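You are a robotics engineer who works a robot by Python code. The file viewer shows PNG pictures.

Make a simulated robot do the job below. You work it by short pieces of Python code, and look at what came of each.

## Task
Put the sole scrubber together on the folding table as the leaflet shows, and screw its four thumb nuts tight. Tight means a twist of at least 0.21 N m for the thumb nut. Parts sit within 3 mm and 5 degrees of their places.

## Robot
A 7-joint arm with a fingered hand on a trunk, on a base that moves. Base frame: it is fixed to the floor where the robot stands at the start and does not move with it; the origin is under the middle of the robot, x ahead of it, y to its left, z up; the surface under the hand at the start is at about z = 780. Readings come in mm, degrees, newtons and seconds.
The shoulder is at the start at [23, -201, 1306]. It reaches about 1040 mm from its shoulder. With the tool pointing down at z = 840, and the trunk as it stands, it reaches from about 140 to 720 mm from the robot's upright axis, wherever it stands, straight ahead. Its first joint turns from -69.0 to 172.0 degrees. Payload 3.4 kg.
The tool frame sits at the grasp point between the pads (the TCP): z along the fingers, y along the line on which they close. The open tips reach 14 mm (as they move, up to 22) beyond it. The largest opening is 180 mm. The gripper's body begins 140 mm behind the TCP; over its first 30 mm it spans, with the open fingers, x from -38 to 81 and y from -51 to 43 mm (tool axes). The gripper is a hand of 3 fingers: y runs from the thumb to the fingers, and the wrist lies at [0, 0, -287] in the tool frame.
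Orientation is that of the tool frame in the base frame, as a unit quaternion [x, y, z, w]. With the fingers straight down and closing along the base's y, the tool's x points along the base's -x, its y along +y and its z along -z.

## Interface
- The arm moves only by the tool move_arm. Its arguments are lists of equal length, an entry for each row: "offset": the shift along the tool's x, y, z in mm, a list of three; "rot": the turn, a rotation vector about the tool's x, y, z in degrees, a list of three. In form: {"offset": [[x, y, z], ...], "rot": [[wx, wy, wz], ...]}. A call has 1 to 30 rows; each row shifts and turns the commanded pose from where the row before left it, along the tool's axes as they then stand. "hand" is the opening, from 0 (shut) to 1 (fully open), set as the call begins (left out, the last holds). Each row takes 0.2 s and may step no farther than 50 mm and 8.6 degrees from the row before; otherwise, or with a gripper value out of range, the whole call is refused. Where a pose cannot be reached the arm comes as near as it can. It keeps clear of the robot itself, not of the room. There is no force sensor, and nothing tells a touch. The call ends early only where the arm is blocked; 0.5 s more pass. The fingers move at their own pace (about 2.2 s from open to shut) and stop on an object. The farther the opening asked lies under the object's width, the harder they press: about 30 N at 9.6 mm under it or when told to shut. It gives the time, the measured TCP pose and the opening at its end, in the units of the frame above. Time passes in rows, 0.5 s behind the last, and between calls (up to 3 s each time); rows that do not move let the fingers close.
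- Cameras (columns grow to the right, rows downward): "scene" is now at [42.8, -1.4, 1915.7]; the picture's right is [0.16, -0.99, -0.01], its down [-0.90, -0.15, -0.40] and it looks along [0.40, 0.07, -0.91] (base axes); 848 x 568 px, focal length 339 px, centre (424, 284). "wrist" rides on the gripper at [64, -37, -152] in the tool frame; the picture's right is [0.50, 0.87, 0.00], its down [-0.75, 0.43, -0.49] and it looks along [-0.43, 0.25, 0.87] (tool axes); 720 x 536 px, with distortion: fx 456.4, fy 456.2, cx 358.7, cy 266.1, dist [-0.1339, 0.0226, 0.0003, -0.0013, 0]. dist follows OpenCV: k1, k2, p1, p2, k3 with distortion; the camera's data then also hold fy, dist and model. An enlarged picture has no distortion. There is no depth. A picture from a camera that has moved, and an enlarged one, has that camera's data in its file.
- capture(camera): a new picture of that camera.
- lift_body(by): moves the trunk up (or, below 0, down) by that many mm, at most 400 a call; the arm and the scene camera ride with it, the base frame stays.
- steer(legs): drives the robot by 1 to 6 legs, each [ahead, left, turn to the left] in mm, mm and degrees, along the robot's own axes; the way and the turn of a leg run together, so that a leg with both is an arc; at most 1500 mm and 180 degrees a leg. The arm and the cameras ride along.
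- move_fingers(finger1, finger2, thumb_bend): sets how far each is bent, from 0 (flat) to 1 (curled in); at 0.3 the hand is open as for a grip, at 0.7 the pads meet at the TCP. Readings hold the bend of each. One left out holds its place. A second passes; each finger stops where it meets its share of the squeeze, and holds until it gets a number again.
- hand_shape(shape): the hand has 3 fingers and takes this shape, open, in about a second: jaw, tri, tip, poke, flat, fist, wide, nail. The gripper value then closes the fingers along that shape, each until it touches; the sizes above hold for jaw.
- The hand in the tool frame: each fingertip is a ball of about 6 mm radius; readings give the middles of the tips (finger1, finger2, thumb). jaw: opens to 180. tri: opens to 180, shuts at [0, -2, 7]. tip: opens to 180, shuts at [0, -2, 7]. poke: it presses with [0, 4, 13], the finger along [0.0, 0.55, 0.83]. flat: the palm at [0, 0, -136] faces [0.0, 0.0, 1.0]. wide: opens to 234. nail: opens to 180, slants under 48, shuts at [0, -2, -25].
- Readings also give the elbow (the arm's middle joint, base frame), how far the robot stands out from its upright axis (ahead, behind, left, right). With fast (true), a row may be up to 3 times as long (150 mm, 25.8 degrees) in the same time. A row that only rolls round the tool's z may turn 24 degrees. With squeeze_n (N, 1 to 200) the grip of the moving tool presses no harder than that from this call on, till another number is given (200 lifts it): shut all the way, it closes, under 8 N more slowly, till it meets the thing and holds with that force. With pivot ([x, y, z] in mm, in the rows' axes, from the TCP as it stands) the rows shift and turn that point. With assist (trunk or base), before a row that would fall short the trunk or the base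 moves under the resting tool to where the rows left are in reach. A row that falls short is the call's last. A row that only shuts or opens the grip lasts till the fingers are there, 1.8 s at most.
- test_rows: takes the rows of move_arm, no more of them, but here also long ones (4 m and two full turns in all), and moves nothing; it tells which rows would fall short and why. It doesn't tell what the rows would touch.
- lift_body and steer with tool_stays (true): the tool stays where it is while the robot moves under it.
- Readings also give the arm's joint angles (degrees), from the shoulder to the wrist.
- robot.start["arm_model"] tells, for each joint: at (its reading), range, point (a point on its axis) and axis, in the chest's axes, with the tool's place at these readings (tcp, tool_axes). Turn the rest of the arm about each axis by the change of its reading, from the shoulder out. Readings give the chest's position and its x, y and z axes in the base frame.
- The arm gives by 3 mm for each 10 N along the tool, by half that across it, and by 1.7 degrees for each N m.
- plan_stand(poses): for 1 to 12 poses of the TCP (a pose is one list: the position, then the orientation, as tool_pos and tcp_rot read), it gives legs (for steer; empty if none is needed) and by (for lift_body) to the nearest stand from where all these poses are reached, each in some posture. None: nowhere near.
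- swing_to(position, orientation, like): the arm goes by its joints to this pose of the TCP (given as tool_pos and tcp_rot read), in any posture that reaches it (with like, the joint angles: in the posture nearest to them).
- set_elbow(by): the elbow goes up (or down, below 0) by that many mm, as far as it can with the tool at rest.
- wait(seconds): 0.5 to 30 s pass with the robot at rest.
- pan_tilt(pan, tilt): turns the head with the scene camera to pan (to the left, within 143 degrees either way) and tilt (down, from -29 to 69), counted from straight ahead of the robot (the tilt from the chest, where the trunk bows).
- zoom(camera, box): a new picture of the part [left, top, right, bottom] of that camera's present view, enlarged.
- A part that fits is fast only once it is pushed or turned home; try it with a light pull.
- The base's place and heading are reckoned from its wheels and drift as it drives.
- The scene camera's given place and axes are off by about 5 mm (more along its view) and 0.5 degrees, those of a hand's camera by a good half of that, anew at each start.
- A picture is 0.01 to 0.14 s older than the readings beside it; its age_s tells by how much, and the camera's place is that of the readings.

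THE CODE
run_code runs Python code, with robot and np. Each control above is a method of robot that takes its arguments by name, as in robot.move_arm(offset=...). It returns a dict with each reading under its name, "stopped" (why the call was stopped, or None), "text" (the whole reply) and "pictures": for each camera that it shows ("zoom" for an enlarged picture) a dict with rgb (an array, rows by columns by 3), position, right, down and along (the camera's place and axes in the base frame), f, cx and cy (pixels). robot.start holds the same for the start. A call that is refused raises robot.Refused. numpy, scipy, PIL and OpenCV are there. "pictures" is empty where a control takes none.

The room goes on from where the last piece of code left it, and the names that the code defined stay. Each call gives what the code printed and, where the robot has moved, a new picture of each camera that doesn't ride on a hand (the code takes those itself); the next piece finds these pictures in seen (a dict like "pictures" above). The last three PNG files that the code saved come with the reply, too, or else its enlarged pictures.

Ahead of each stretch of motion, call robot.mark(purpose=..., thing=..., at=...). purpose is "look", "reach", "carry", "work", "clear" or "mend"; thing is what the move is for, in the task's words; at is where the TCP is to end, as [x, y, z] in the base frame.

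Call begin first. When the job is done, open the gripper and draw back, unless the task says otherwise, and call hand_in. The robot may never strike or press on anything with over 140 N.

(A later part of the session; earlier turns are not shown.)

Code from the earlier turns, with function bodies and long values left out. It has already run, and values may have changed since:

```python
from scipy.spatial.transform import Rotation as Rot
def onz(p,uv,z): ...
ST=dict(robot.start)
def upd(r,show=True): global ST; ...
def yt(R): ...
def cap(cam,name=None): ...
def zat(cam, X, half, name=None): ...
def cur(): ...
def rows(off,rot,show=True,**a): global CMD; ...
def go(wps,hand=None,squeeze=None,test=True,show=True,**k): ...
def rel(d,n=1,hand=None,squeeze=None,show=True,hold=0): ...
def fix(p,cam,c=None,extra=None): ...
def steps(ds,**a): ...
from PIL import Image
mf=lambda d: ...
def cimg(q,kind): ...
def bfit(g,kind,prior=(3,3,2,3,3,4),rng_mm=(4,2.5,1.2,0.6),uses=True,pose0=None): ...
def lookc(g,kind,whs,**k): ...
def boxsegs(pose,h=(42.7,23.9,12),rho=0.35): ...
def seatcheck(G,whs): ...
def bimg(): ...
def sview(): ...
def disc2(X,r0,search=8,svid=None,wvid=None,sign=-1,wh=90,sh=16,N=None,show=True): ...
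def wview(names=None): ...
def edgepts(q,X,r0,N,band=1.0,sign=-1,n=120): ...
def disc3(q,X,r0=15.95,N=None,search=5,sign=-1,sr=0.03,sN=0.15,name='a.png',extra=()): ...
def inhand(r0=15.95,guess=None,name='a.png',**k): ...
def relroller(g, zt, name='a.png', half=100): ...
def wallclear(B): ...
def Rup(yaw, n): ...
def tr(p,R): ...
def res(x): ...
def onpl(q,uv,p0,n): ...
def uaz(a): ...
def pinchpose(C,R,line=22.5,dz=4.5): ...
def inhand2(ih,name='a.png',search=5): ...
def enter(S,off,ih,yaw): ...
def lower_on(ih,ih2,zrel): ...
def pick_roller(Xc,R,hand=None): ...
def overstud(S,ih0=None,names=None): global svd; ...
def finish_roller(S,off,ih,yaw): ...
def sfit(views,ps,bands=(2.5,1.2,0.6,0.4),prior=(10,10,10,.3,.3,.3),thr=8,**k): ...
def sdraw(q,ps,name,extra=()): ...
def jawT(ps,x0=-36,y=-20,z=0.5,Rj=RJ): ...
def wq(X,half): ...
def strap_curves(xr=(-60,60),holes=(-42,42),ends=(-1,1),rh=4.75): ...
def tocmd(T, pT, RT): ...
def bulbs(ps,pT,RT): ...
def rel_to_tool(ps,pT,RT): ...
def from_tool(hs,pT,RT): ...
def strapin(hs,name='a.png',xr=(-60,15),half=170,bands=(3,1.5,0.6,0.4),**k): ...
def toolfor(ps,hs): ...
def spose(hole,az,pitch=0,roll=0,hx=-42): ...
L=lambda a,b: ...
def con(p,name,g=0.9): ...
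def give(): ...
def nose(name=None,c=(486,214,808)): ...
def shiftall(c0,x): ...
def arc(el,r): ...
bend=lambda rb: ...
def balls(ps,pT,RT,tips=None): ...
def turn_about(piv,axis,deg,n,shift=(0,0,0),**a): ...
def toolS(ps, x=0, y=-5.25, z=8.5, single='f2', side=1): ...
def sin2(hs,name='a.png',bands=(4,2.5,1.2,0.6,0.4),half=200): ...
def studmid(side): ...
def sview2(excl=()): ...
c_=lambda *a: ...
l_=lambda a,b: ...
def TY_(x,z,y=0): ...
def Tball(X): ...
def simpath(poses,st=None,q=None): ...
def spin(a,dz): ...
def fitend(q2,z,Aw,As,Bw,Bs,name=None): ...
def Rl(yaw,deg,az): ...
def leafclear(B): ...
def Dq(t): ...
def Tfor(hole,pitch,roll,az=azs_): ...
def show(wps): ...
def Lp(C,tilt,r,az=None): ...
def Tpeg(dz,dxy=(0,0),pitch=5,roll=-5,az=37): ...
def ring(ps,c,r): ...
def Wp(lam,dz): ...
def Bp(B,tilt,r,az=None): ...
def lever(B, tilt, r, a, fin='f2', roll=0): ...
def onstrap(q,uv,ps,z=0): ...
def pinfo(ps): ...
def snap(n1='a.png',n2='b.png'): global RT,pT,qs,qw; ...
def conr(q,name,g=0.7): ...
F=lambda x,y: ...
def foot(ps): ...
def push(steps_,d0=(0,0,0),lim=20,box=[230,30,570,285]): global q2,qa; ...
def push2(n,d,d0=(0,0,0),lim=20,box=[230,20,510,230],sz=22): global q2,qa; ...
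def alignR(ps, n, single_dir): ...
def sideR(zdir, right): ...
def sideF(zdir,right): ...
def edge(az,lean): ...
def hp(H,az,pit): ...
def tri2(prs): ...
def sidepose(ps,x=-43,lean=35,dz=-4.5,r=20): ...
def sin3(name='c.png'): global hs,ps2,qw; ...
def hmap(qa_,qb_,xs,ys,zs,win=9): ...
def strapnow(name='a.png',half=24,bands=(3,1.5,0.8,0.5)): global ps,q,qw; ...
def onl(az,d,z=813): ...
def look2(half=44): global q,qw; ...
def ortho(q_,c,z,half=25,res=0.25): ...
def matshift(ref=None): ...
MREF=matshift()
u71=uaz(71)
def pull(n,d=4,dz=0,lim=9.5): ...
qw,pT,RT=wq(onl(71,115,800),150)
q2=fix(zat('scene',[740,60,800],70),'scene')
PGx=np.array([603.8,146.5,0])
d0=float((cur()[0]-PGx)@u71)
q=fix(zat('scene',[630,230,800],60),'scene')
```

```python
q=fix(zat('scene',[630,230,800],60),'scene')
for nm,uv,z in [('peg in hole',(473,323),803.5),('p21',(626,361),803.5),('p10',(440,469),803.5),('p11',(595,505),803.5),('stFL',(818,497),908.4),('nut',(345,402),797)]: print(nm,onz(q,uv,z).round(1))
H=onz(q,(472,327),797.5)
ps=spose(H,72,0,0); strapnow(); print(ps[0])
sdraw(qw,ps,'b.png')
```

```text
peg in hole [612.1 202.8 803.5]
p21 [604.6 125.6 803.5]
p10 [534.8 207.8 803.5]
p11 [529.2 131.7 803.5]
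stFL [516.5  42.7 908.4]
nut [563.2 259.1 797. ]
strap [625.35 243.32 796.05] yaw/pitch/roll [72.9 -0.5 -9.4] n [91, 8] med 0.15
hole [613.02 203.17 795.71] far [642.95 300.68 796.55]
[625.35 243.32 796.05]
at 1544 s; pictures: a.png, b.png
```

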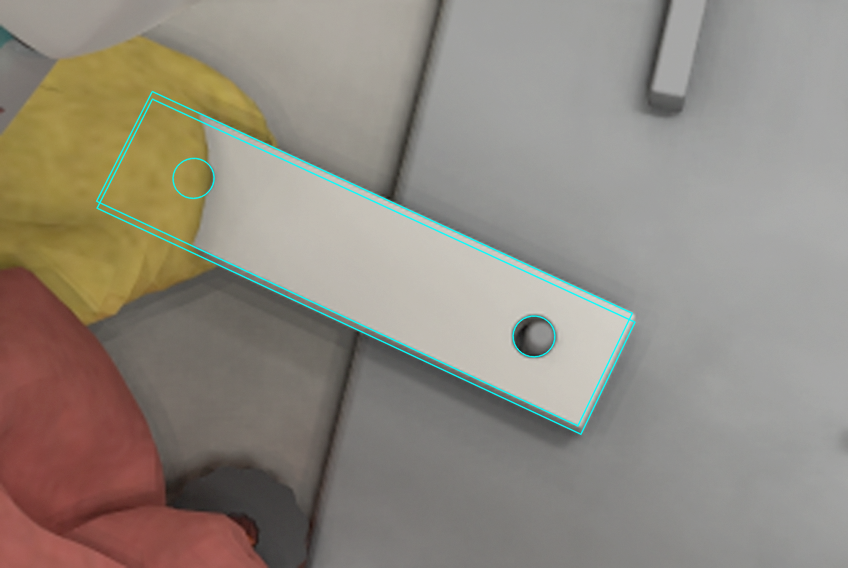

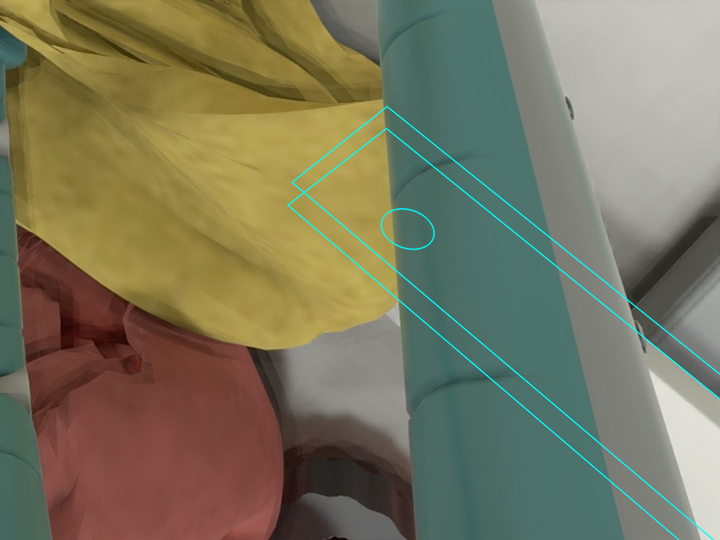

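```python
HD=73.0; PGx=np.array([612.6,203.0,0]); ps=spose([612.6,203,797.4],HD,0,0)
def Bp(x,dz=0,y=0): return ps[0]+ps[1].apply([x,y,6+dz])
RL=90
T0=lever(Bp(-15,48),0,RL,HD+180); print(T0[0],yt(T0[1]))
robot.mark(purpose='mend',thing='yellow shirt pried off the second strap',at=[float(v) for v in T0[0]])
W=[(cur()[0]+[-3,-12,50],Rl(170,22,255)),(T0[0]+[0,0,10],T0[1])]
simpath(W+[lever(Bp(-15),0,RL,HD+180),lever(Bp(-15),20,RL,HD+180),lever(Bp(-15),35,RL,HD+180),lever(Bp(0),45,RL,HD+180)])
r=robot.move_fingers(finger1=0.6,finger2=0.6,thumb_bend=0.6); upd(r,True)
go(W,v=22,w=7.5,blend=15)
r=robot.move_fingers(finger1=0.56,finger2=0.33,thumb_bend=0.56); upd(r,True)
q=fix(zat('scene',Bp(50),44),'scene'); sdraw(q,ps,'a.png')
qw,pT,RT=wq(Bp(55),150); sdraw(qw,ps,'b.png')
```

```text
[646.81 314.89 858.4 ] (-137.0, [0.0, 0.0, 0.0])
[664. 371. 861.] (170.0, [21.25, -5.69, 0.0]) [  86.   13. -111.   81.  -88.   46.  -12.] 0.2 {'right': (608, 'elbow'), 'left': (86, 'cam'), 'far': (230, 'wrist'), 'table': (186, 'hand')}
[647. 315. 868.] (-137.0, [0.0, 0.0, 0.0]) [  91.    5. -114.   75.  -83.   67.  -64.] 0.0 {'right': (649, 'upper'), 'left': (32, 'cam'), 'far': (222, 'wrist'), 'table': (205, 'hand')}
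[647. 315. 810.] (-137.0, [0.0, 0.0, 0.0]) [  86.    3. -116.   70.  -86.   63.  -65.] 0.2 {'right': (652, 'upper'), 'left': (32, 'cam'), 'far': (223, 'wrist'), 'table': (147, 'hand')}
[645. 307. 841.] (-137.0, [19.13, -5.85, 0.0]) [  86.   20. -113.   89.  -93.   45.  -62.] 0.0 {'right': (559, 'elbow'), 'left': (99, 'cam'), 'far': (246, 'wrist'), 'table': (168, 'hand')}
[641. 295. 861.] (-137.0, [33.47, -10.23, 0.0]) [  83.   32. -111.   97.  -97.   31.  -66.] 0.0 {'right': (482, 'elbow'), 'left': (157, 'cam'), 'far': (266, 'wrist'), 'table': (168, 'hand')}
[642. 299. 872.] (-137.0, [43.03, -13.16, 0.0]) [  78.   37. -110.   99.  -94.   21.  -74.] 0.1 {'right': (449, 'elbow'), 'left': (184, 'cam'), 'far': (277, 'wrist'), 'table': (161, 'hand')}
t 1544.5 stop None pos [666.2, 384.3, 810.8] yaw/tilt (165.01, [29.01, -7.79, 0.0]) gap 33.7 bend [0.61, 0.6, 0.6] 
  tips [[24.0, 14.6, 7.4], [-25.0, 14.0, 7.1], [-0.1, -28.1, 6.3]] 
  q [79.1, 13.2, -111.4, 78.3, -92.2, 34.7, -9.1] elb [545.7, -63.9, 1212.3] base [146.3, 194.9, 0.2] chest [154.6, 191.0, 1301.2]
t 1547.6 stop None pos [646.2, 315.8, 867.7] yaw/tilt (-136.93, [-0.04, 0.11, 0.0]) gap 34.8 bend [0.6, 0.6, 0.6] 
  tips [[25.1, 13.9, 6.7], [-24.4, 15.2, 7.3], [-0.6, -29.5, 6.3]] 
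  q [90.2, 4.0, -113.2, 73.9, -83.9, 67.8, -63.8] elb [559.3, -1.7, 1287.5] base [146.3, 194.8, 0.2] chest [155.9, 191.4, 1304.3]
  cmd [646.81 314.89 868.4 ] (-137.0, [0.0, 0.0, 0.0]) meas-cmd [-0.61  0.91 -0.7 ] [-0.04  0.11  0.07]
t 1549.0 stop None pos [645.9, 316.0, 867.7] yaw/tilt (-136.93, [-0.08, 0.21, 0.0]) gap 50.2 bend [0.56, 0.33, 0.56] 
  tips [[31.9, 18.9, 7.0], [-76.8, 45.3, 7.2], [0.1, -38.1, 7.0]] 
  q [90.2, 3.9, -113.1, 73.9, -83.8, 67.8, -63.8] elb [559.3, -1.7, 1287.5] base [146.3, 194.8, 0.2] chest [155.9, 191.4, 1304.3]
at 1549 s; pictures: scene, a.png, b.png
```

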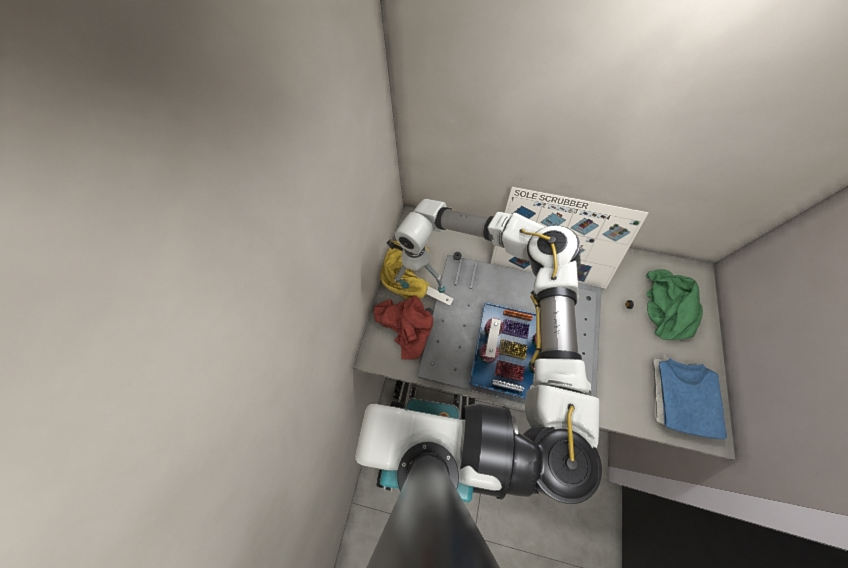

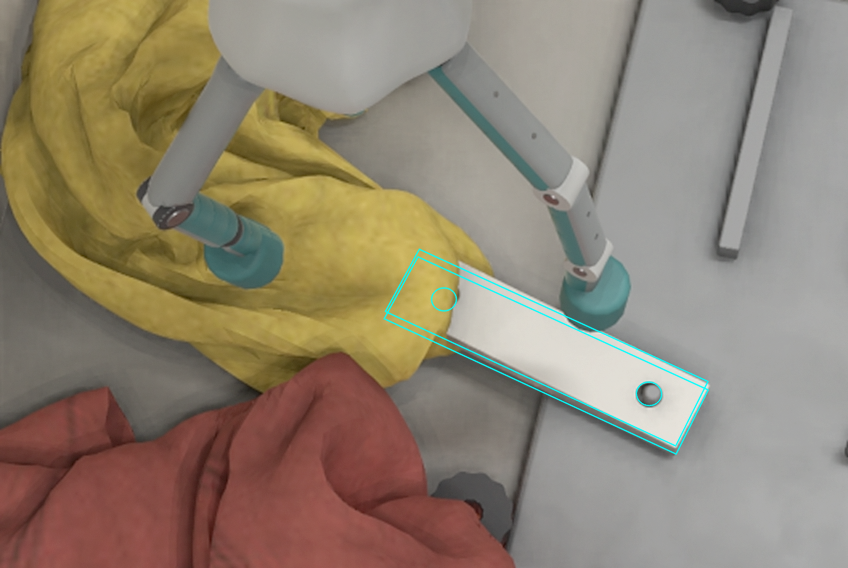

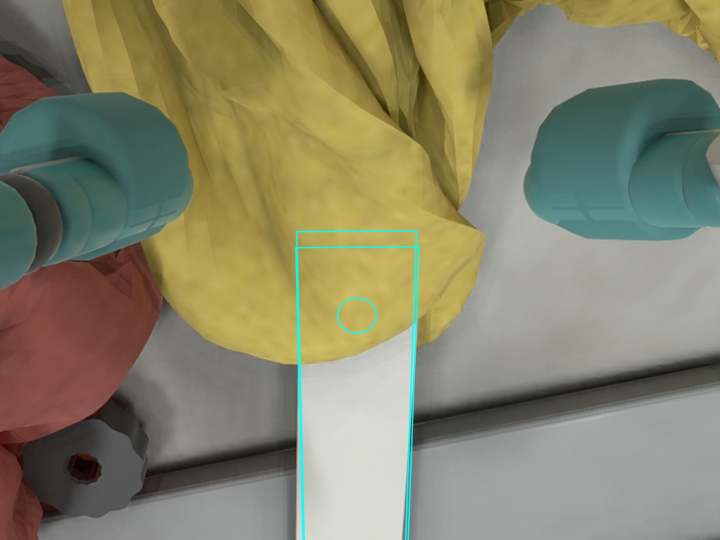

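```python
qf=fix(zat('scene',Bp(70),30),'scene')
xs=np.arange(600,700,1.);ys=np.arange(270,350,1.);Z,Sc=hmap(qf,qw,xs,ys,np.arange(777,850,1.),17)
print('   ',ys[5::8])
for i in range(5,len(xs),8): print(xs[i],np.where(Sc[i,5::8]>0.6,Z[i,5::8],0).astype(int))
sf=lambda X: ps[1].inv().apply(X-ps[0]).round(0)
for uv in [(462,205),(483,236),(490,80),(440,120),(400,110),(300,20),(350,200),(150,250),(360,360)]: print(uv,sf(onz(qw,uv,795)),sf(onz(qw,uv,815)))
con(qf,'a.png',0.8); conr(qw,'b.png',0.8)
```

```text
[275. 283. 291. 299. 307. 315. 323. 331. 339. 347.]
605.0 [778 838 806 814 817 818 819   0 788   0]
613.0 [803 804 807 849 815 818 781 786 786   0]
621.0 [803 805 810 815 812 814   0   0 849 778]
629.0 [805   0   0 816 814 813 809 807 849 849]
637.0 [804 804   0 819 817 818 823 816 813 817]
645.0 [804 804   0 777 778 825 827   0 847 847]
653.0 [803 803   0   0   0   0   0 840 842 847]
661.0 [849   0   0   0   0 829 832 836   0   0]
669.0 [  0 808   0   0   0   0   0 835 837 837]
677.0 [  0   0   0   0   0 846 800 795 789 849]
685.0 [  0   0   0   0 844   0   0   0 782 779]
693.0 [  0 783 779 792 834 820   0   0   0 778]
(462, 205) [ 68. -24.  -2.] [ 76. -21.  18.]
(483, 236) [ 61. -29.  -2.] [ 69. -26.  18.]
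(490, 80) [ 96. -28.  -2.] [101. -25.  18.]
(440, 120) [ 88. -18.  -2.] [ 93. -16.  18.]
(400, 110) [90. -9. -2.] [95. -8. 18.]
(300, 20) [109.  12.  -2.] [112.  11.  18.]
(350, 200) [70.  2. -2.] [77.  2. 18.]
(150, 250) [58. 48. -2.] [66. 44. 18.]
(360, 360) [29. -1. -2.] [40. -0. 18.]
at 1549 s; pictures: a.png, b.png
```

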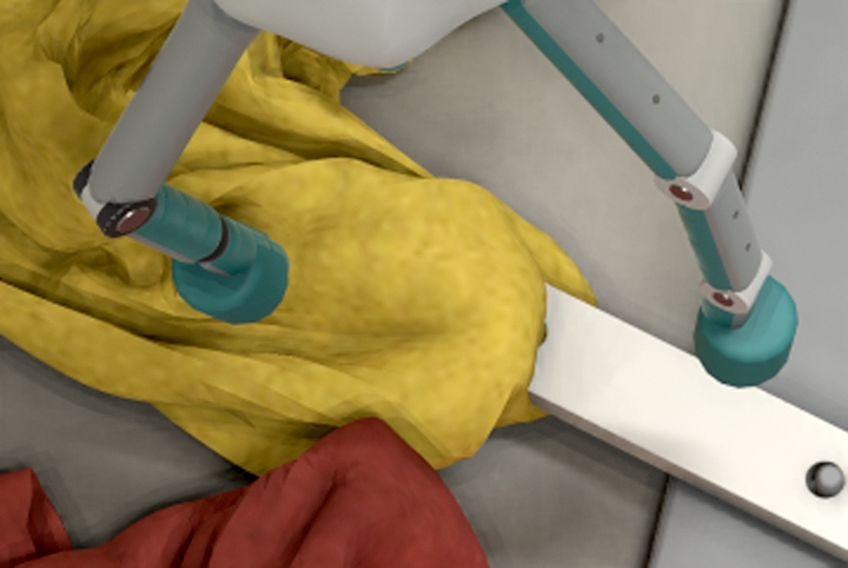

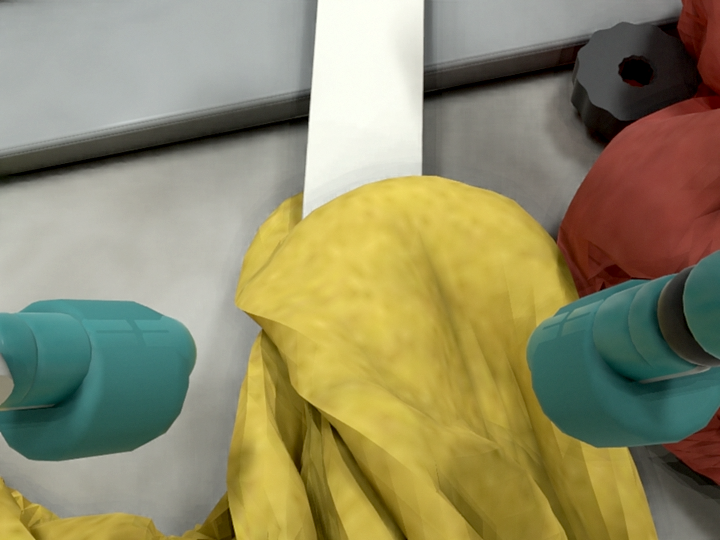

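```python
RL=89.2; AZ=248
W=[lever(Bp(-15,22),-3,RL,AZ),lever(Bp(-15,-0.5),-5.5,RL,AZ)]
simpath(W)
go(W,v=14,w=4,blend=8)
def lk(x=45):
    global q,qw
    q=fix(zat('scene',Bp(x),36),'scene'); con(q,'a.png',0.8)
    qw,pT,RT=wq(Bp(x+5,5),170); conr(qw,'b.png',0.8); balls(ps,pT,RT)
lk()
```

```text
[654. 312. 828.] (-142.0, [-2.78, 1.12, 0.0]) [  87.    2. -115.   68.  -84.   68.  -62.] 0.1 {'right': (655, 'upper'), 'left': (29, 'cam'), 'far': (211, 'wrist'), 'table': (165, 'hand')}
[654. 312. 801.] (-142.0, [-5.1, 2.06, 0.0]) [  84.   -1. -117.   62.  -84.   69.  -64.] 0.1 {'right': (661, 'upper'), 'left': (22, 'cam'), 'far': (208, 'wrist'), 'table': (138, 'hand')}
t 1551.2 stop None pos [652.2, 313.3, 804.6] yaw/tilt (-142.0, [-5.5, 2.23, 0.0]) gap 50.2 bend [0.56, 0.32, 0.56] 
  tips [[31.9, 18.9, 7.0], [-79.0, 46.4, 7.2], [0.1, -38.1, 7.0]] 
  q [83.6, -2.4, -116.2, 60.9, -84.0, 70.0, -64.0] elb [548.0, 40.2, 1243.7] base [146.3, 194.8, 0.2] chest [155.4, 191.8, 1304.4]
  cmd [654.01 311.77 801.32] (-142.0, [-5.1, 2.06, 0.0]) meas-cmd [-1.81  1.53  3.28] [-0.4   0.17 -0.01]
f1 strap frame [ 88.8 -39.2  -2.7] z 794.7
f2 strap frame [-17.2   1.8   8.8] z 806.2
th strap frame [95.4 25.7 -2.8] z 794.6
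at 1551 s; pictures: scene, a.png, b.png
```

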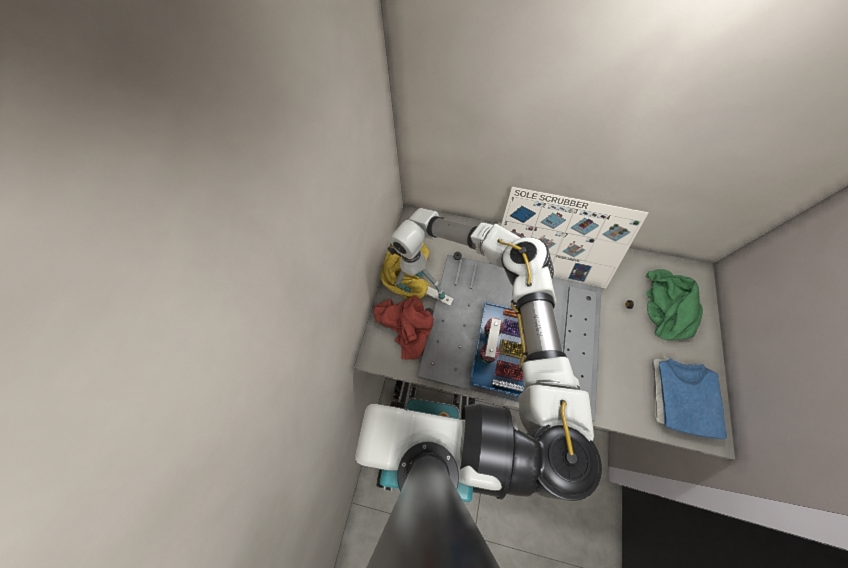

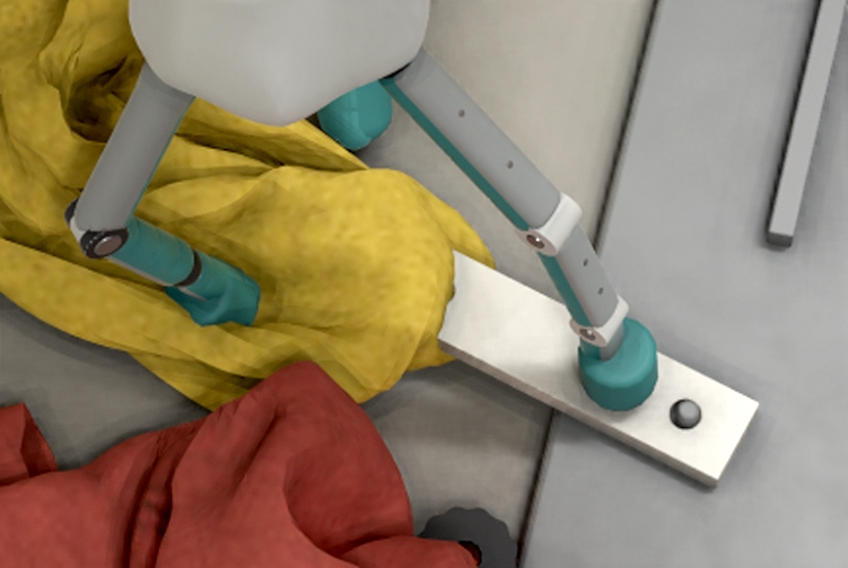

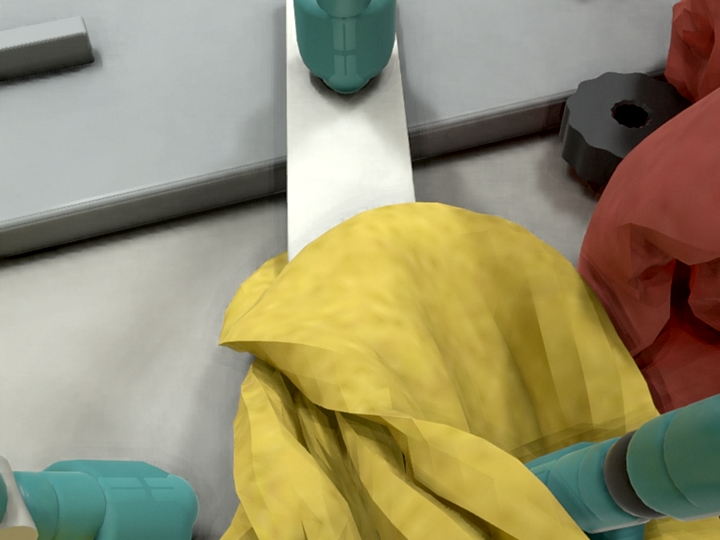

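```python
r=robot.move_fingers(finger1=0.775,thumb_bend=0.755); upd(r,False)
rel([0,0,0],3)
lk()
```

```text
t 1554.1 stop None pos [653.6, 314.0, 803.5] yaw/tilt (-141.9, [-5.97, 2.55, 0.0]) gap 2.9 bend [0.73, 0.32, 0.69] 
  tips [[-4.5, 7.6, -0.9], [-79.4, 44.7, 7.3], [0.2, -7.2, 6.6]] 
  q [83.6, -2.7, -116.3, 60.5, -83.8, 70.4, -64.3] elb [551.4, 39.7, 1245.1] base [146.3, 194.8, 0.2] chest [154.3, 192.5, 1304.9]
  cmd [654.01 311.77 801.32] (-142.0, [-5.1, 2.06, 0.0]) meas-cmd [-0.41  2.23  2.18] [-0.87  0.49  0.1 ]
f1 strap frame [66.8 -9.6  6.7] z 804.1
f2 strap frame [-16.3   2.8   7.2] z 804.6
th strap frame [78.3 -0.1 -1.9] z 795.5
at 1554 s; pictures: scene, a.png, b.png
```

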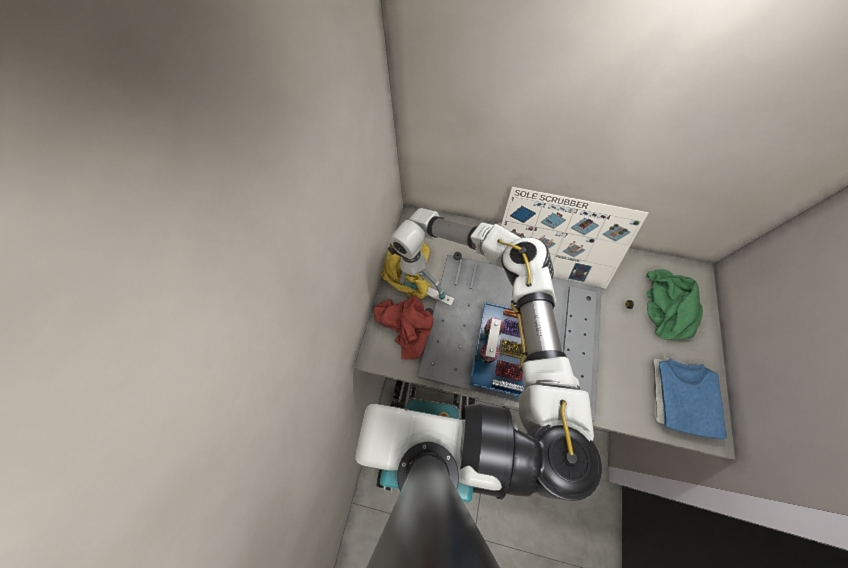

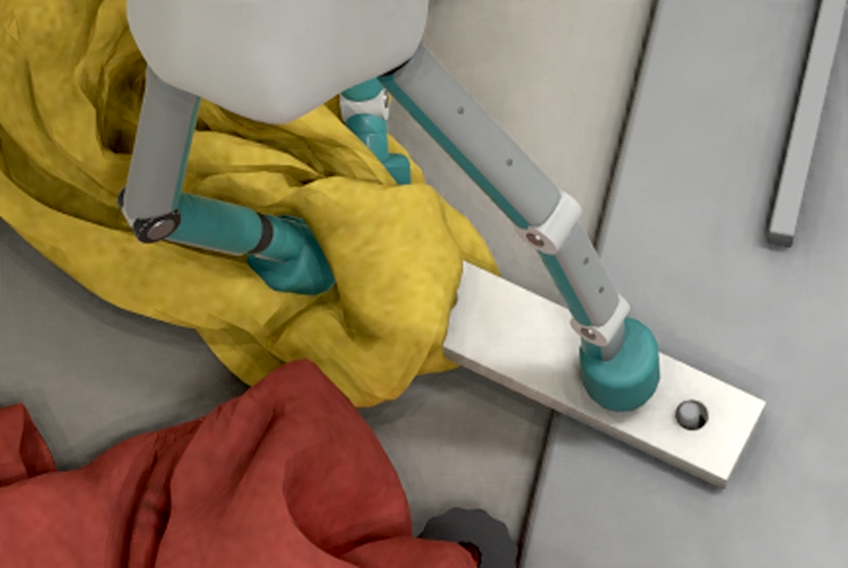

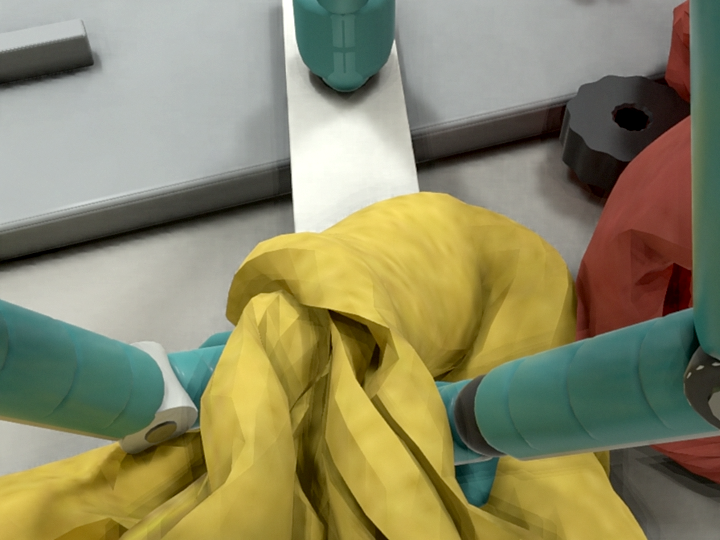

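```python
LV=dict(x=-15,dz=-0.5,t=-5.5)
def lev(t,x=None,dz=None,n=None):
    t0,x0,z0=LV['t'],LV['x'],LV['dz']; x=x0 if x is None else x; dz=z0 if dz is None else dz
    n=n or max(2,int(np.ceil(abs(t-t0)/4))); off=[];rot=[];p,R=cur()
    for s in np.linspace(0,1,n+1)[1:]:
        p2,R2=lever(Bp(x0+(x-x0)*s,z0+(dz-z0)*s),t0+(t-t0)*s,RL,AZ); off.append(R.inv().apply(p2-p)); rot.append(np.degrees((R.inv()*R2).as_rotvec())); p,R=p2,R2
    rows(off,rot,False); LV.update(t=t,x=x,dz=dz)
    pT,RT=np.array(ST['tool_pos']),Rot.from_quat(ST['tcp_rot']); tp=[sf(pT+RT.apply(np.array(t_))).tolist() for t_ in ST['fingertips']]
    print(t,x,dz,'give',give().round(1),'rot',np.degrees((RT*cur()[1].inv()).as_rotvec()).round(1),ST['bend'],tp)
    z=robot.zoom(camera='wrist',box=[210,60,510,285])['pictures']['zoom']; lev.ims.append(z['rgb'][::-1,::-1][::2,::2])
lev.ims=[]
def sheet():
    ims=lev.ims[-6:]
    while len(ims)<6: ims.append(ims[0]*0)
    Image.fromarray(np.clip(np.vstack([np.hstack(ims[:3]),np.hstack(ims[3:6])])*1.4,0,255).astype(np.uint8)).save('w.png'); lev.ims=[]
lev(4,-15,-0.5); lev(12,-14,-1); lev(18,-13,-2)
sheet(); lk()
```

```text
4 -15 -0.5 give [-0.2  0.8 -1.6] rot [-0.7  0.1  0.1] [0.74, 0.3, 0.7] [[65.0, -9.0, 18.0], [-22.0, 0.0, 9.0], [78.0, -1.0, 10.0]]
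12 -14 -1 give [-1.3  0.9  0.3] rot [-0.9  0.5  0.2] [0.74, 0.32, 0.7] [[61.0, -6.0, 30.0], [-18.0, 2.0, 9.0], [77.0, -0.0, 24.0]]
18 -13 -2 give [-1.  -1.8  2.6] rot [-1.5  0.7  0.2] [0.74, 0.32, 0.7] [[57.0, -6.0, 40.0], [-20.0, 0.0, 11.0], [73.0, -1.0, 35.0]]
f1 strap frame [56.3 -6.  41.8] z 839.2
f2 strap frame [-20.    0.2  13.4] z 810.8
th strap frame [72.9 -0.8 36.1] z 833.5
at 1560 s; pictures: scene, w.png, a.png, b.png
```

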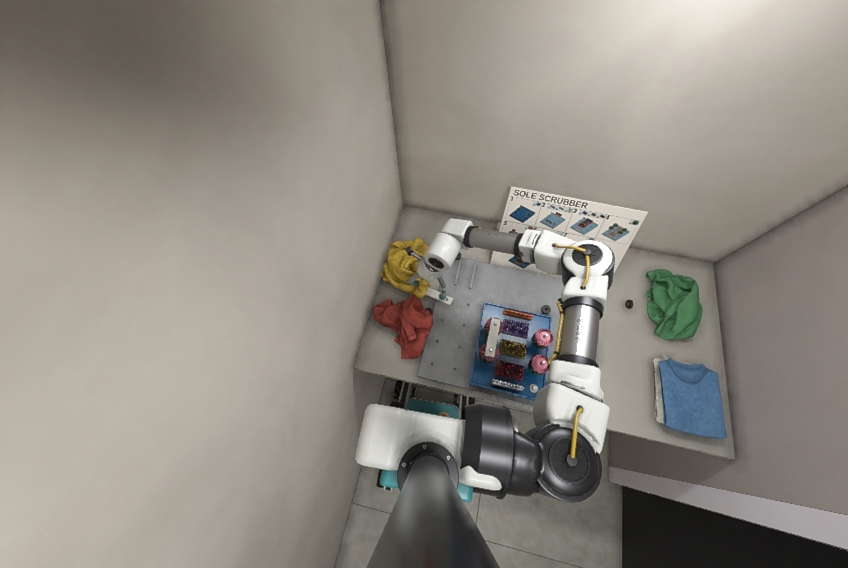

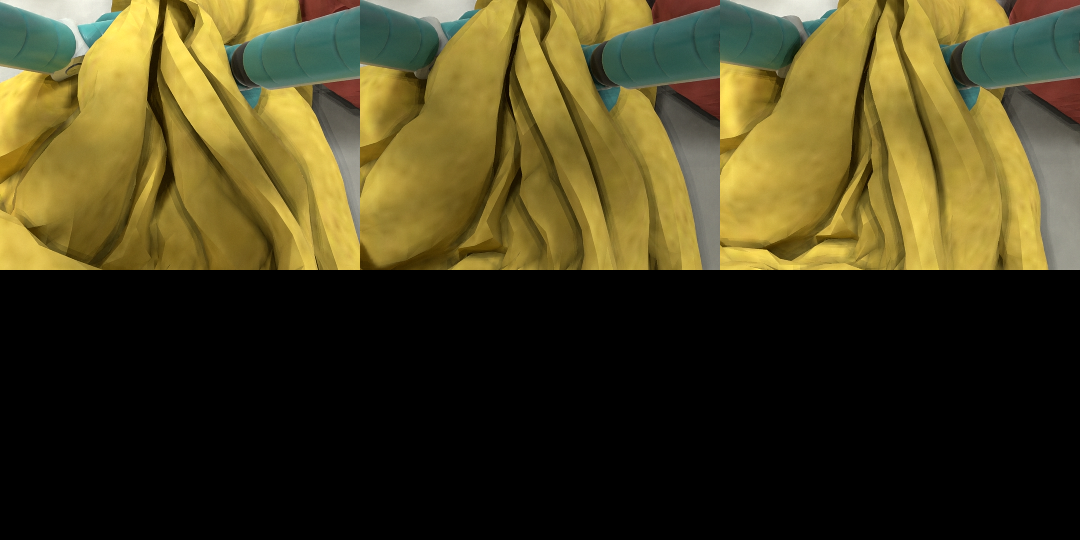

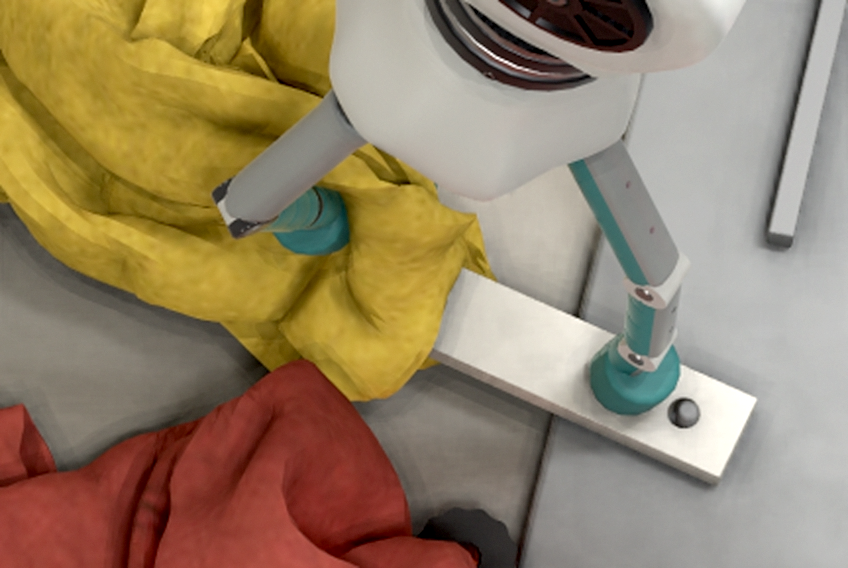

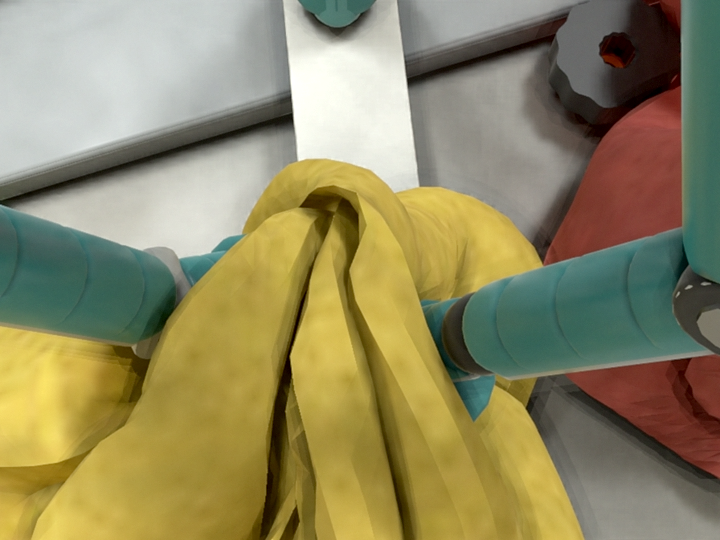

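```python
lev(23,-10,-7); lev(28,-7,-11); lev(33,-5,-15)
sheet(); lk()
```

```text
23 -10 -7 give [-3.2 -2.6  7.2] rot [-2.7  1.   0.4] [0.75, 0.32, 0.7] [[54.0, -3.0, 47.0], [-18.0, 1.0, 10.0], [72.0, 1.0, 42.0]]
28 -7 -11 give [-2.7 -3.5  9.9] rot [-4.   1.3  0.2] [0.75, 0.32, 0.7] [[52.0, -3.0, 52.0], [-18.0, 1.0, 10.0], [70.0, -0.0, 48.0]]
33 -5 -15 give [-3.3 -5.7 12.8] rot [-4.7  1.6  0.3] [0.75, 0.36, 0.7] [[47.0, -1.0, 55.0], [-10.0, 3.0, 12.0], [65.0, 0.0, 54.0]]
f1 strap frame [46.   0.  54.9] z 852.3
f2 strap frame [-11.3   4.2  12.1] z 809.5
th strap frame [64.2  1.5 54.5] z 851.9
at 1569 s; pictures: scene, w.png, a.png, b.png
```

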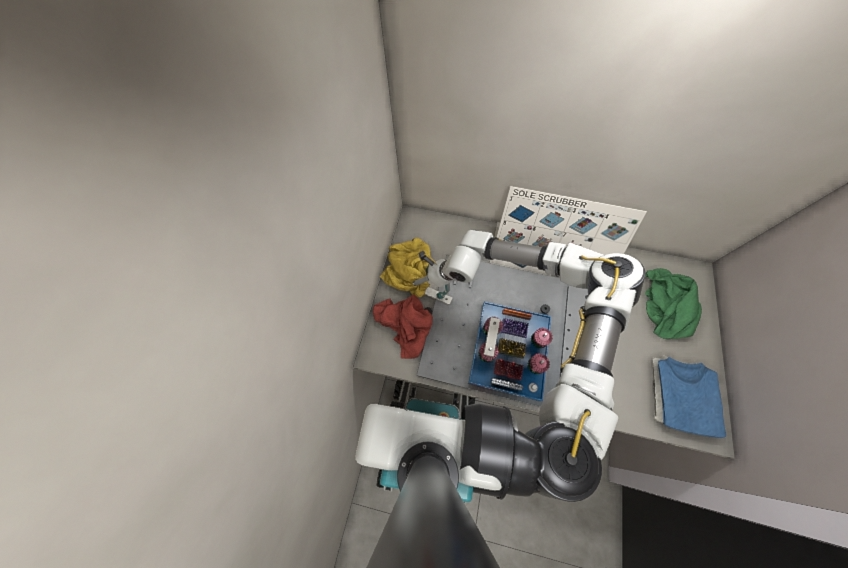

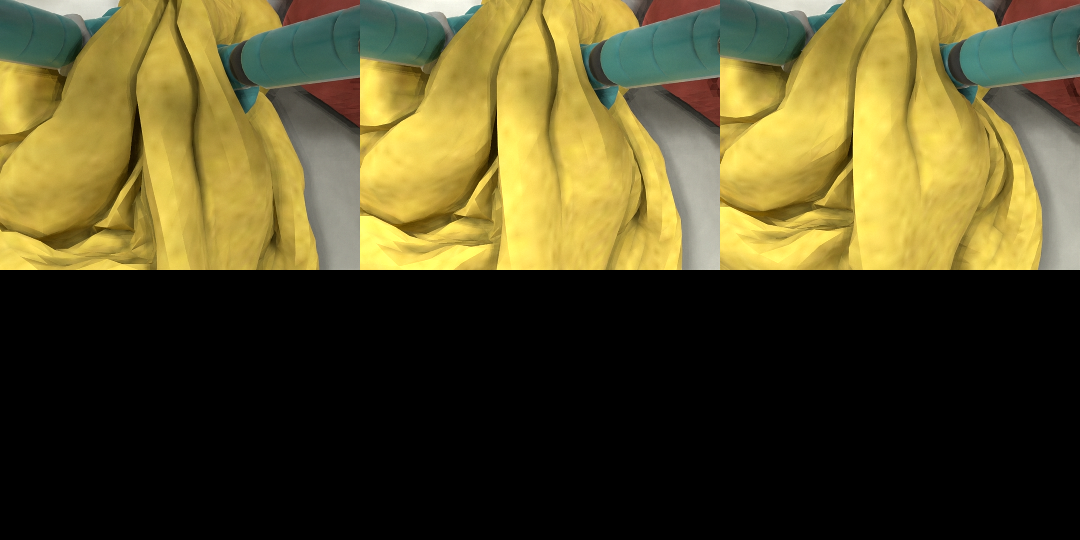

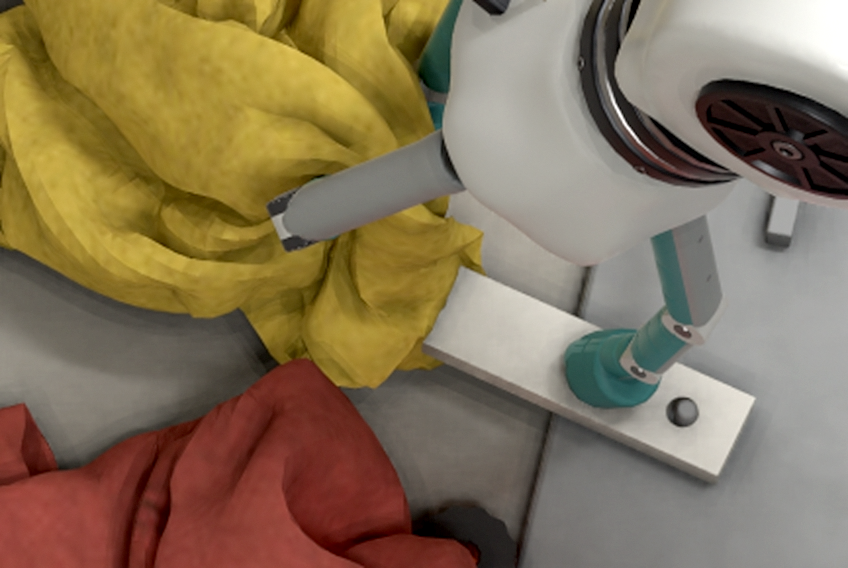

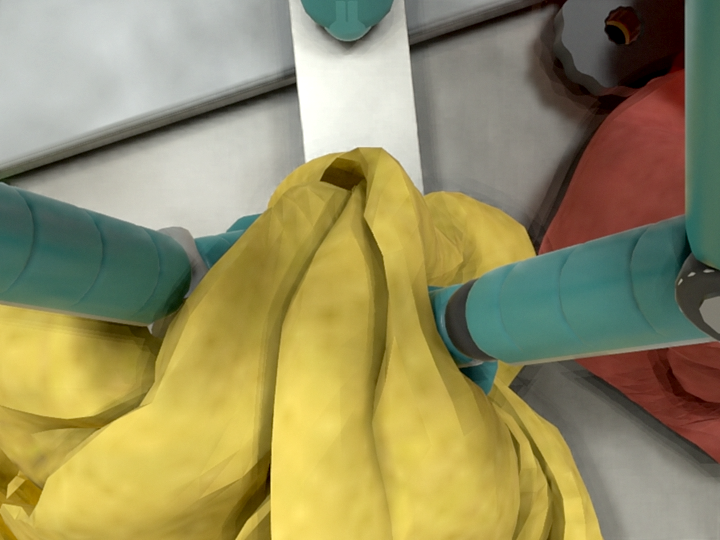

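```python
lev(33,0,-6); lev(34,10,-5); lev(38,18,-5)
sheet(); lk()
```

```text
33 0 -6 give [-1.8 -1.8  7.5] rot [-3.2  0.9  0.2] [0.75, 0.31, 0.71] [[56.0, -3.0, 60.0], [-10.0, 1.0, 11.0], [75.0, -1.0, 57.0]]
34 10 -5 give [-2.3 -1.3  5.1] rot [-2.2  0.9  0.2] [0.75, 0.35, 0.71] [[64.0, -1.0, 56.0], [9.0, 1.0, 12.0], [83.0, -1.0, 58.0]]
38 18 -5 give [-2.6 -3.1  5.5] rot [-2.9  0.7  0.1] [0.76, 0.33, 0.71] [[64.0, 0.0, 61.0], [10.0, 1.0, 10.0], [85.0, -2.0, 63.0]]
f1 strap frame [63.6  1.1 61.9] z 859.3
f2 strap frame [ 9.9  2.1 11.3] z 808.7
th strap frame [84.5 -1.2 64.2] z 861.6
at 1573 s; pictures: scene, w.png, a.png, b.png
```

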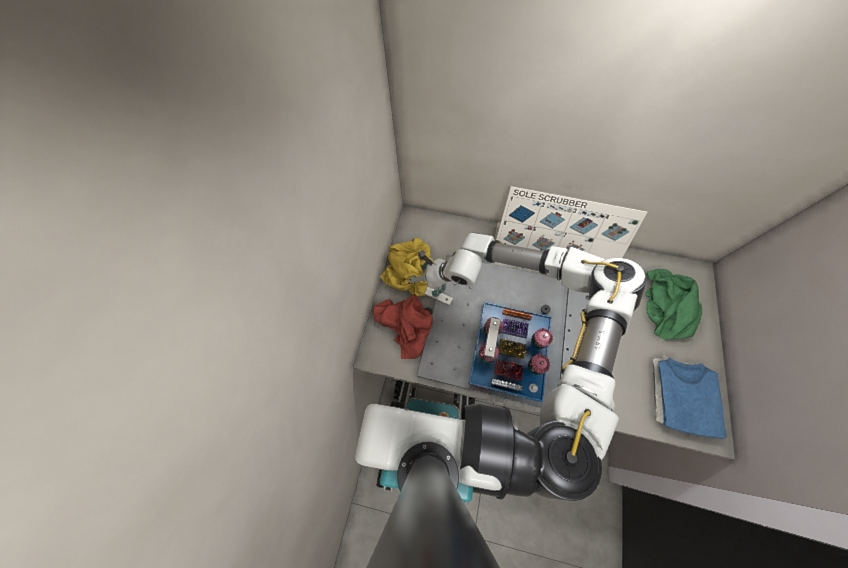

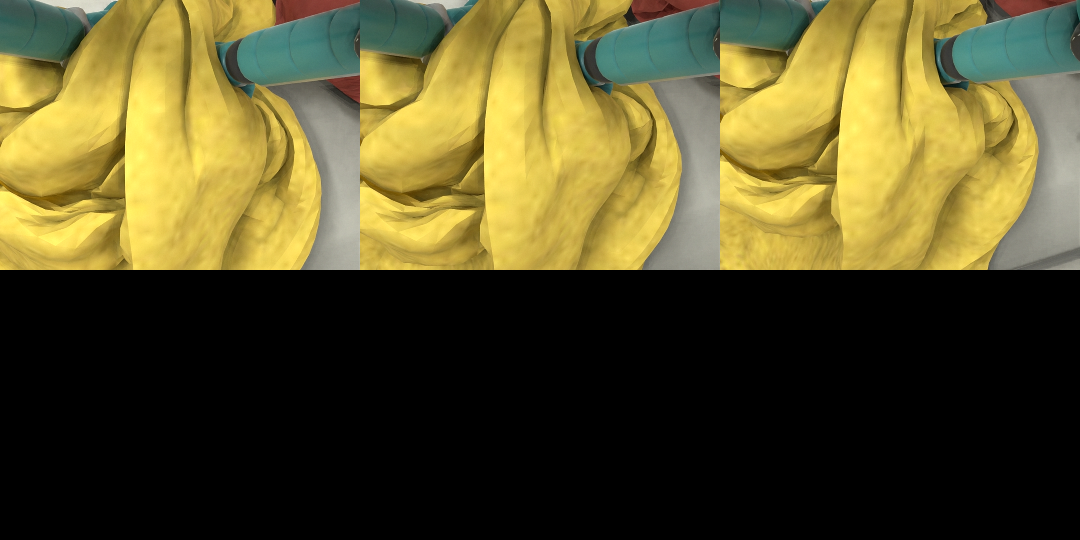

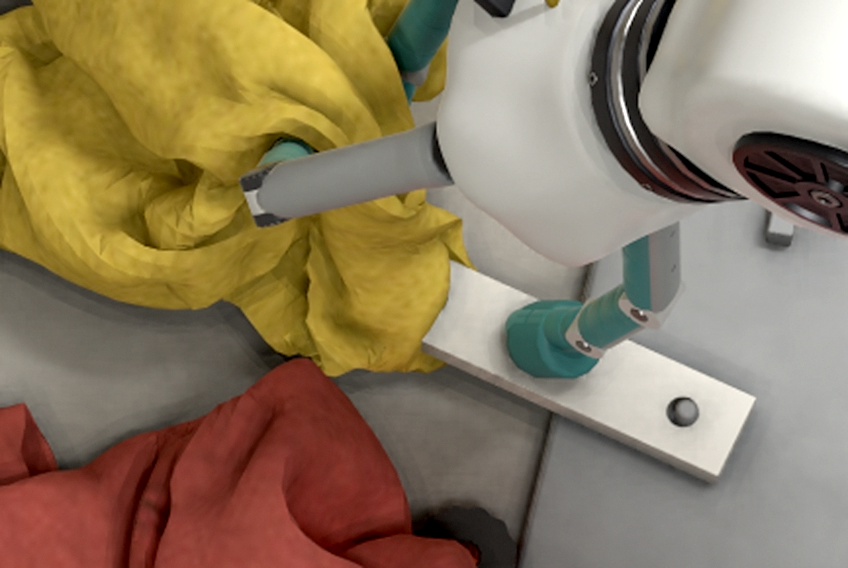

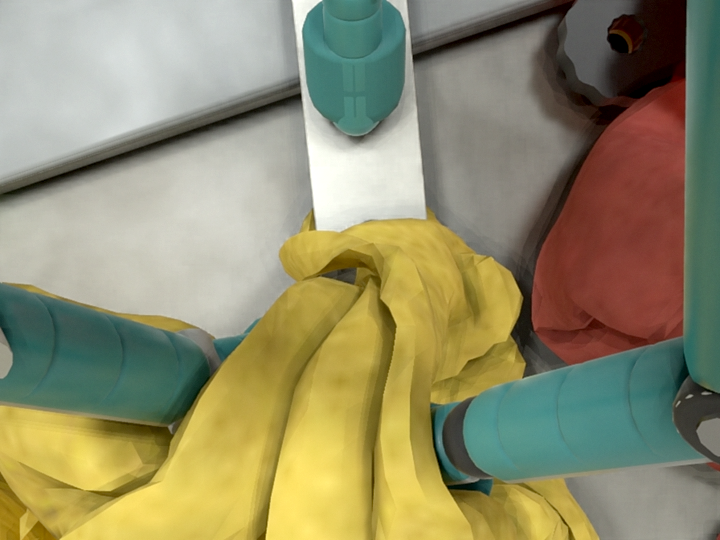

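```python
lev(30,8,4); lev(8,-8,3,n=6)
r=robot.move_fingers(finger1=0.6,thumb_bend=0.6); upd(r,True)
lev.ims=[]; lk(55)
```

```text
30 8 4 give [-1.6  1.3  1.1] rot [-0.6  0.1  0.2] [0.76, 0.34, 0.72] [[65.0, -0.0, 57.0], [11.0, 1.0, 11.0], [86.0, -2.0, 58.0]]
8 -8 3 give [-0.1  1.8  1.4] rot [0.  0.1 0.1] [0.77, 0.32, 0.71] [[64.0, -1.0, 34.0], [-10.0, 1.0, 11.0], [83.0, -5.0, 24.0]]
t 1577.4 stop None pos [655.1, 315.3, 827.6] yaw/tilt (-141.97, [6.92, -2.83, 0.0]) gap 34.6 bend [0.6, 0.34, 0.6] 
  tips [[24.3, 14.2, 7.2], [-75.5, 42.9, 8.9], [-0.6, -28.4, 6.8]] 
  q [86.2, 8.0, -113.6, 76.3, -89.1, 58.0, -58.7] elb [554.3, -32.8, 1259.5] base [146.3, 194.8, 0.2] chest [154.2, 191.1, 1304.3]
f1 strap frame [ 91.5 -34.1  25. ] z 822.4
f2 strap frame [-5.7 -0.5 10.3] z 807.7
th strap frame [95.5 15.1 25.2] z 822.6
at 1577 s; pictures: scene, a.png, b.png
```

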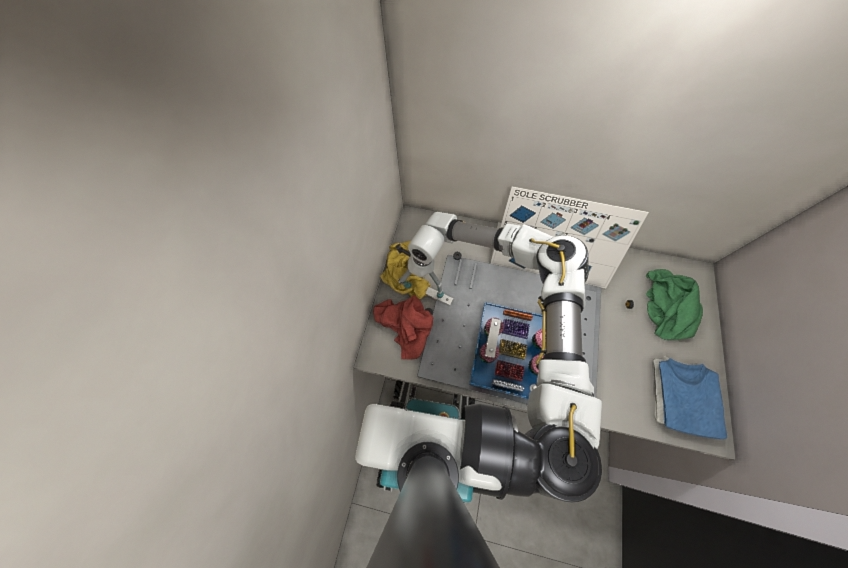

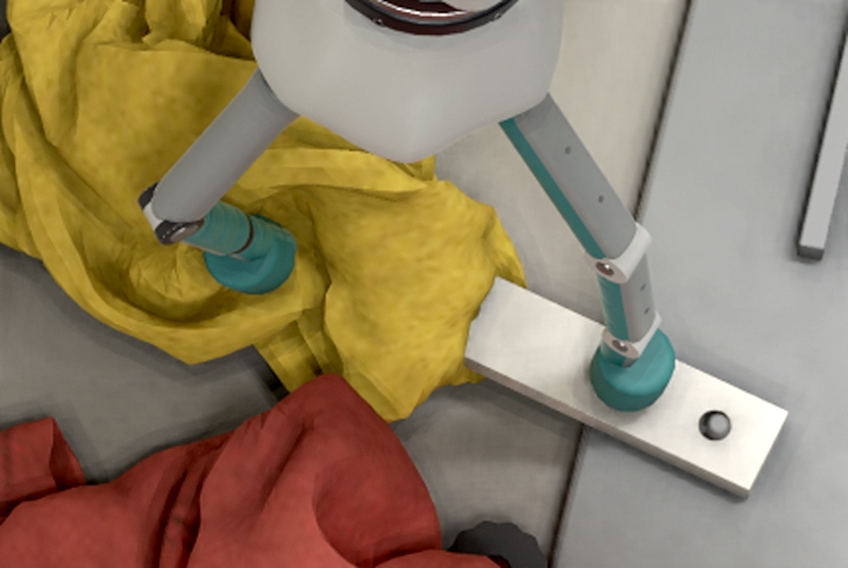

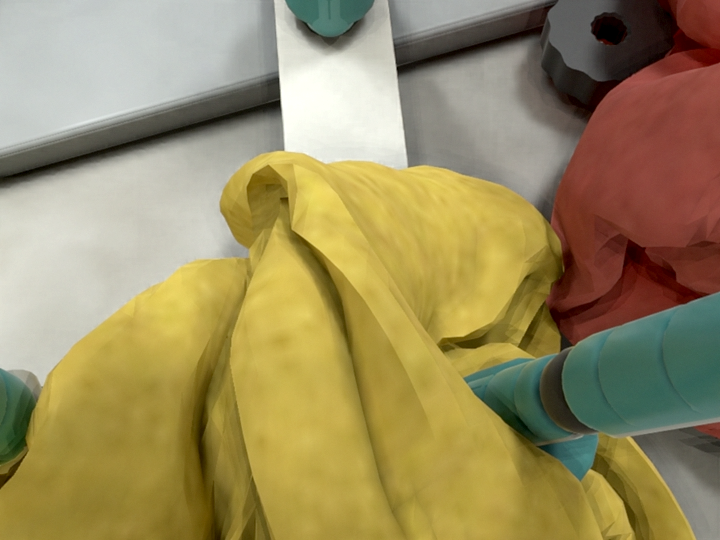

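```python
lev(9,-16,3)
r=robot.move_fingers(finger1=0.72,thumb_bend=0.745); upd(r,False)
rel([0,0,0],2)
lev.ims=[]; lk(55)
```

```text
9 -16 3 give [0.4 0.8 1.3] rot [-0.1  0.2  0. ] [0.6, 0.31, 0.6] [[85.0, -34.0, 27.0], [-20.0, 0.0, 10.0], [89.0, 15.0, 27.0]]
t 1580.5 stop None pos [652.7, 309.5, 828.8] yaw/tilt (-141.97, [8.01, -3.18, 0.0]) gap 2.1 bend [0.67, 0.33, 0.71] 
  tips [[9.3, 8.6, 7.6], [-77.7, 44.7, 7.2], [-0.8, -7.2, 5.8]] 
  q [86.5, 10.0, -113.6, 78.8, -90.0, 56.8, -58.0] elb [554.3, -44.4, 1261.8] base [146.3, 194.8, 0.2] chest [154.4, 191.4, 1304.3]
  cmd [652.79 308.54 827.27] (-142.0, [8.34, -3.37, 0.0]) meas-cmd [-0.09  0.96  1.53] [-0.34  0.18  0.04]
f1 strap frame [ 73.6 -17.6  24.7] z 822.1
f2 strap frame [-17.4   2.5  11.3] z 808.7
th strap frame [74.1  1.2 26.4] z 823.8
at 1581 s; pictures: scene, a.png, b.png
```

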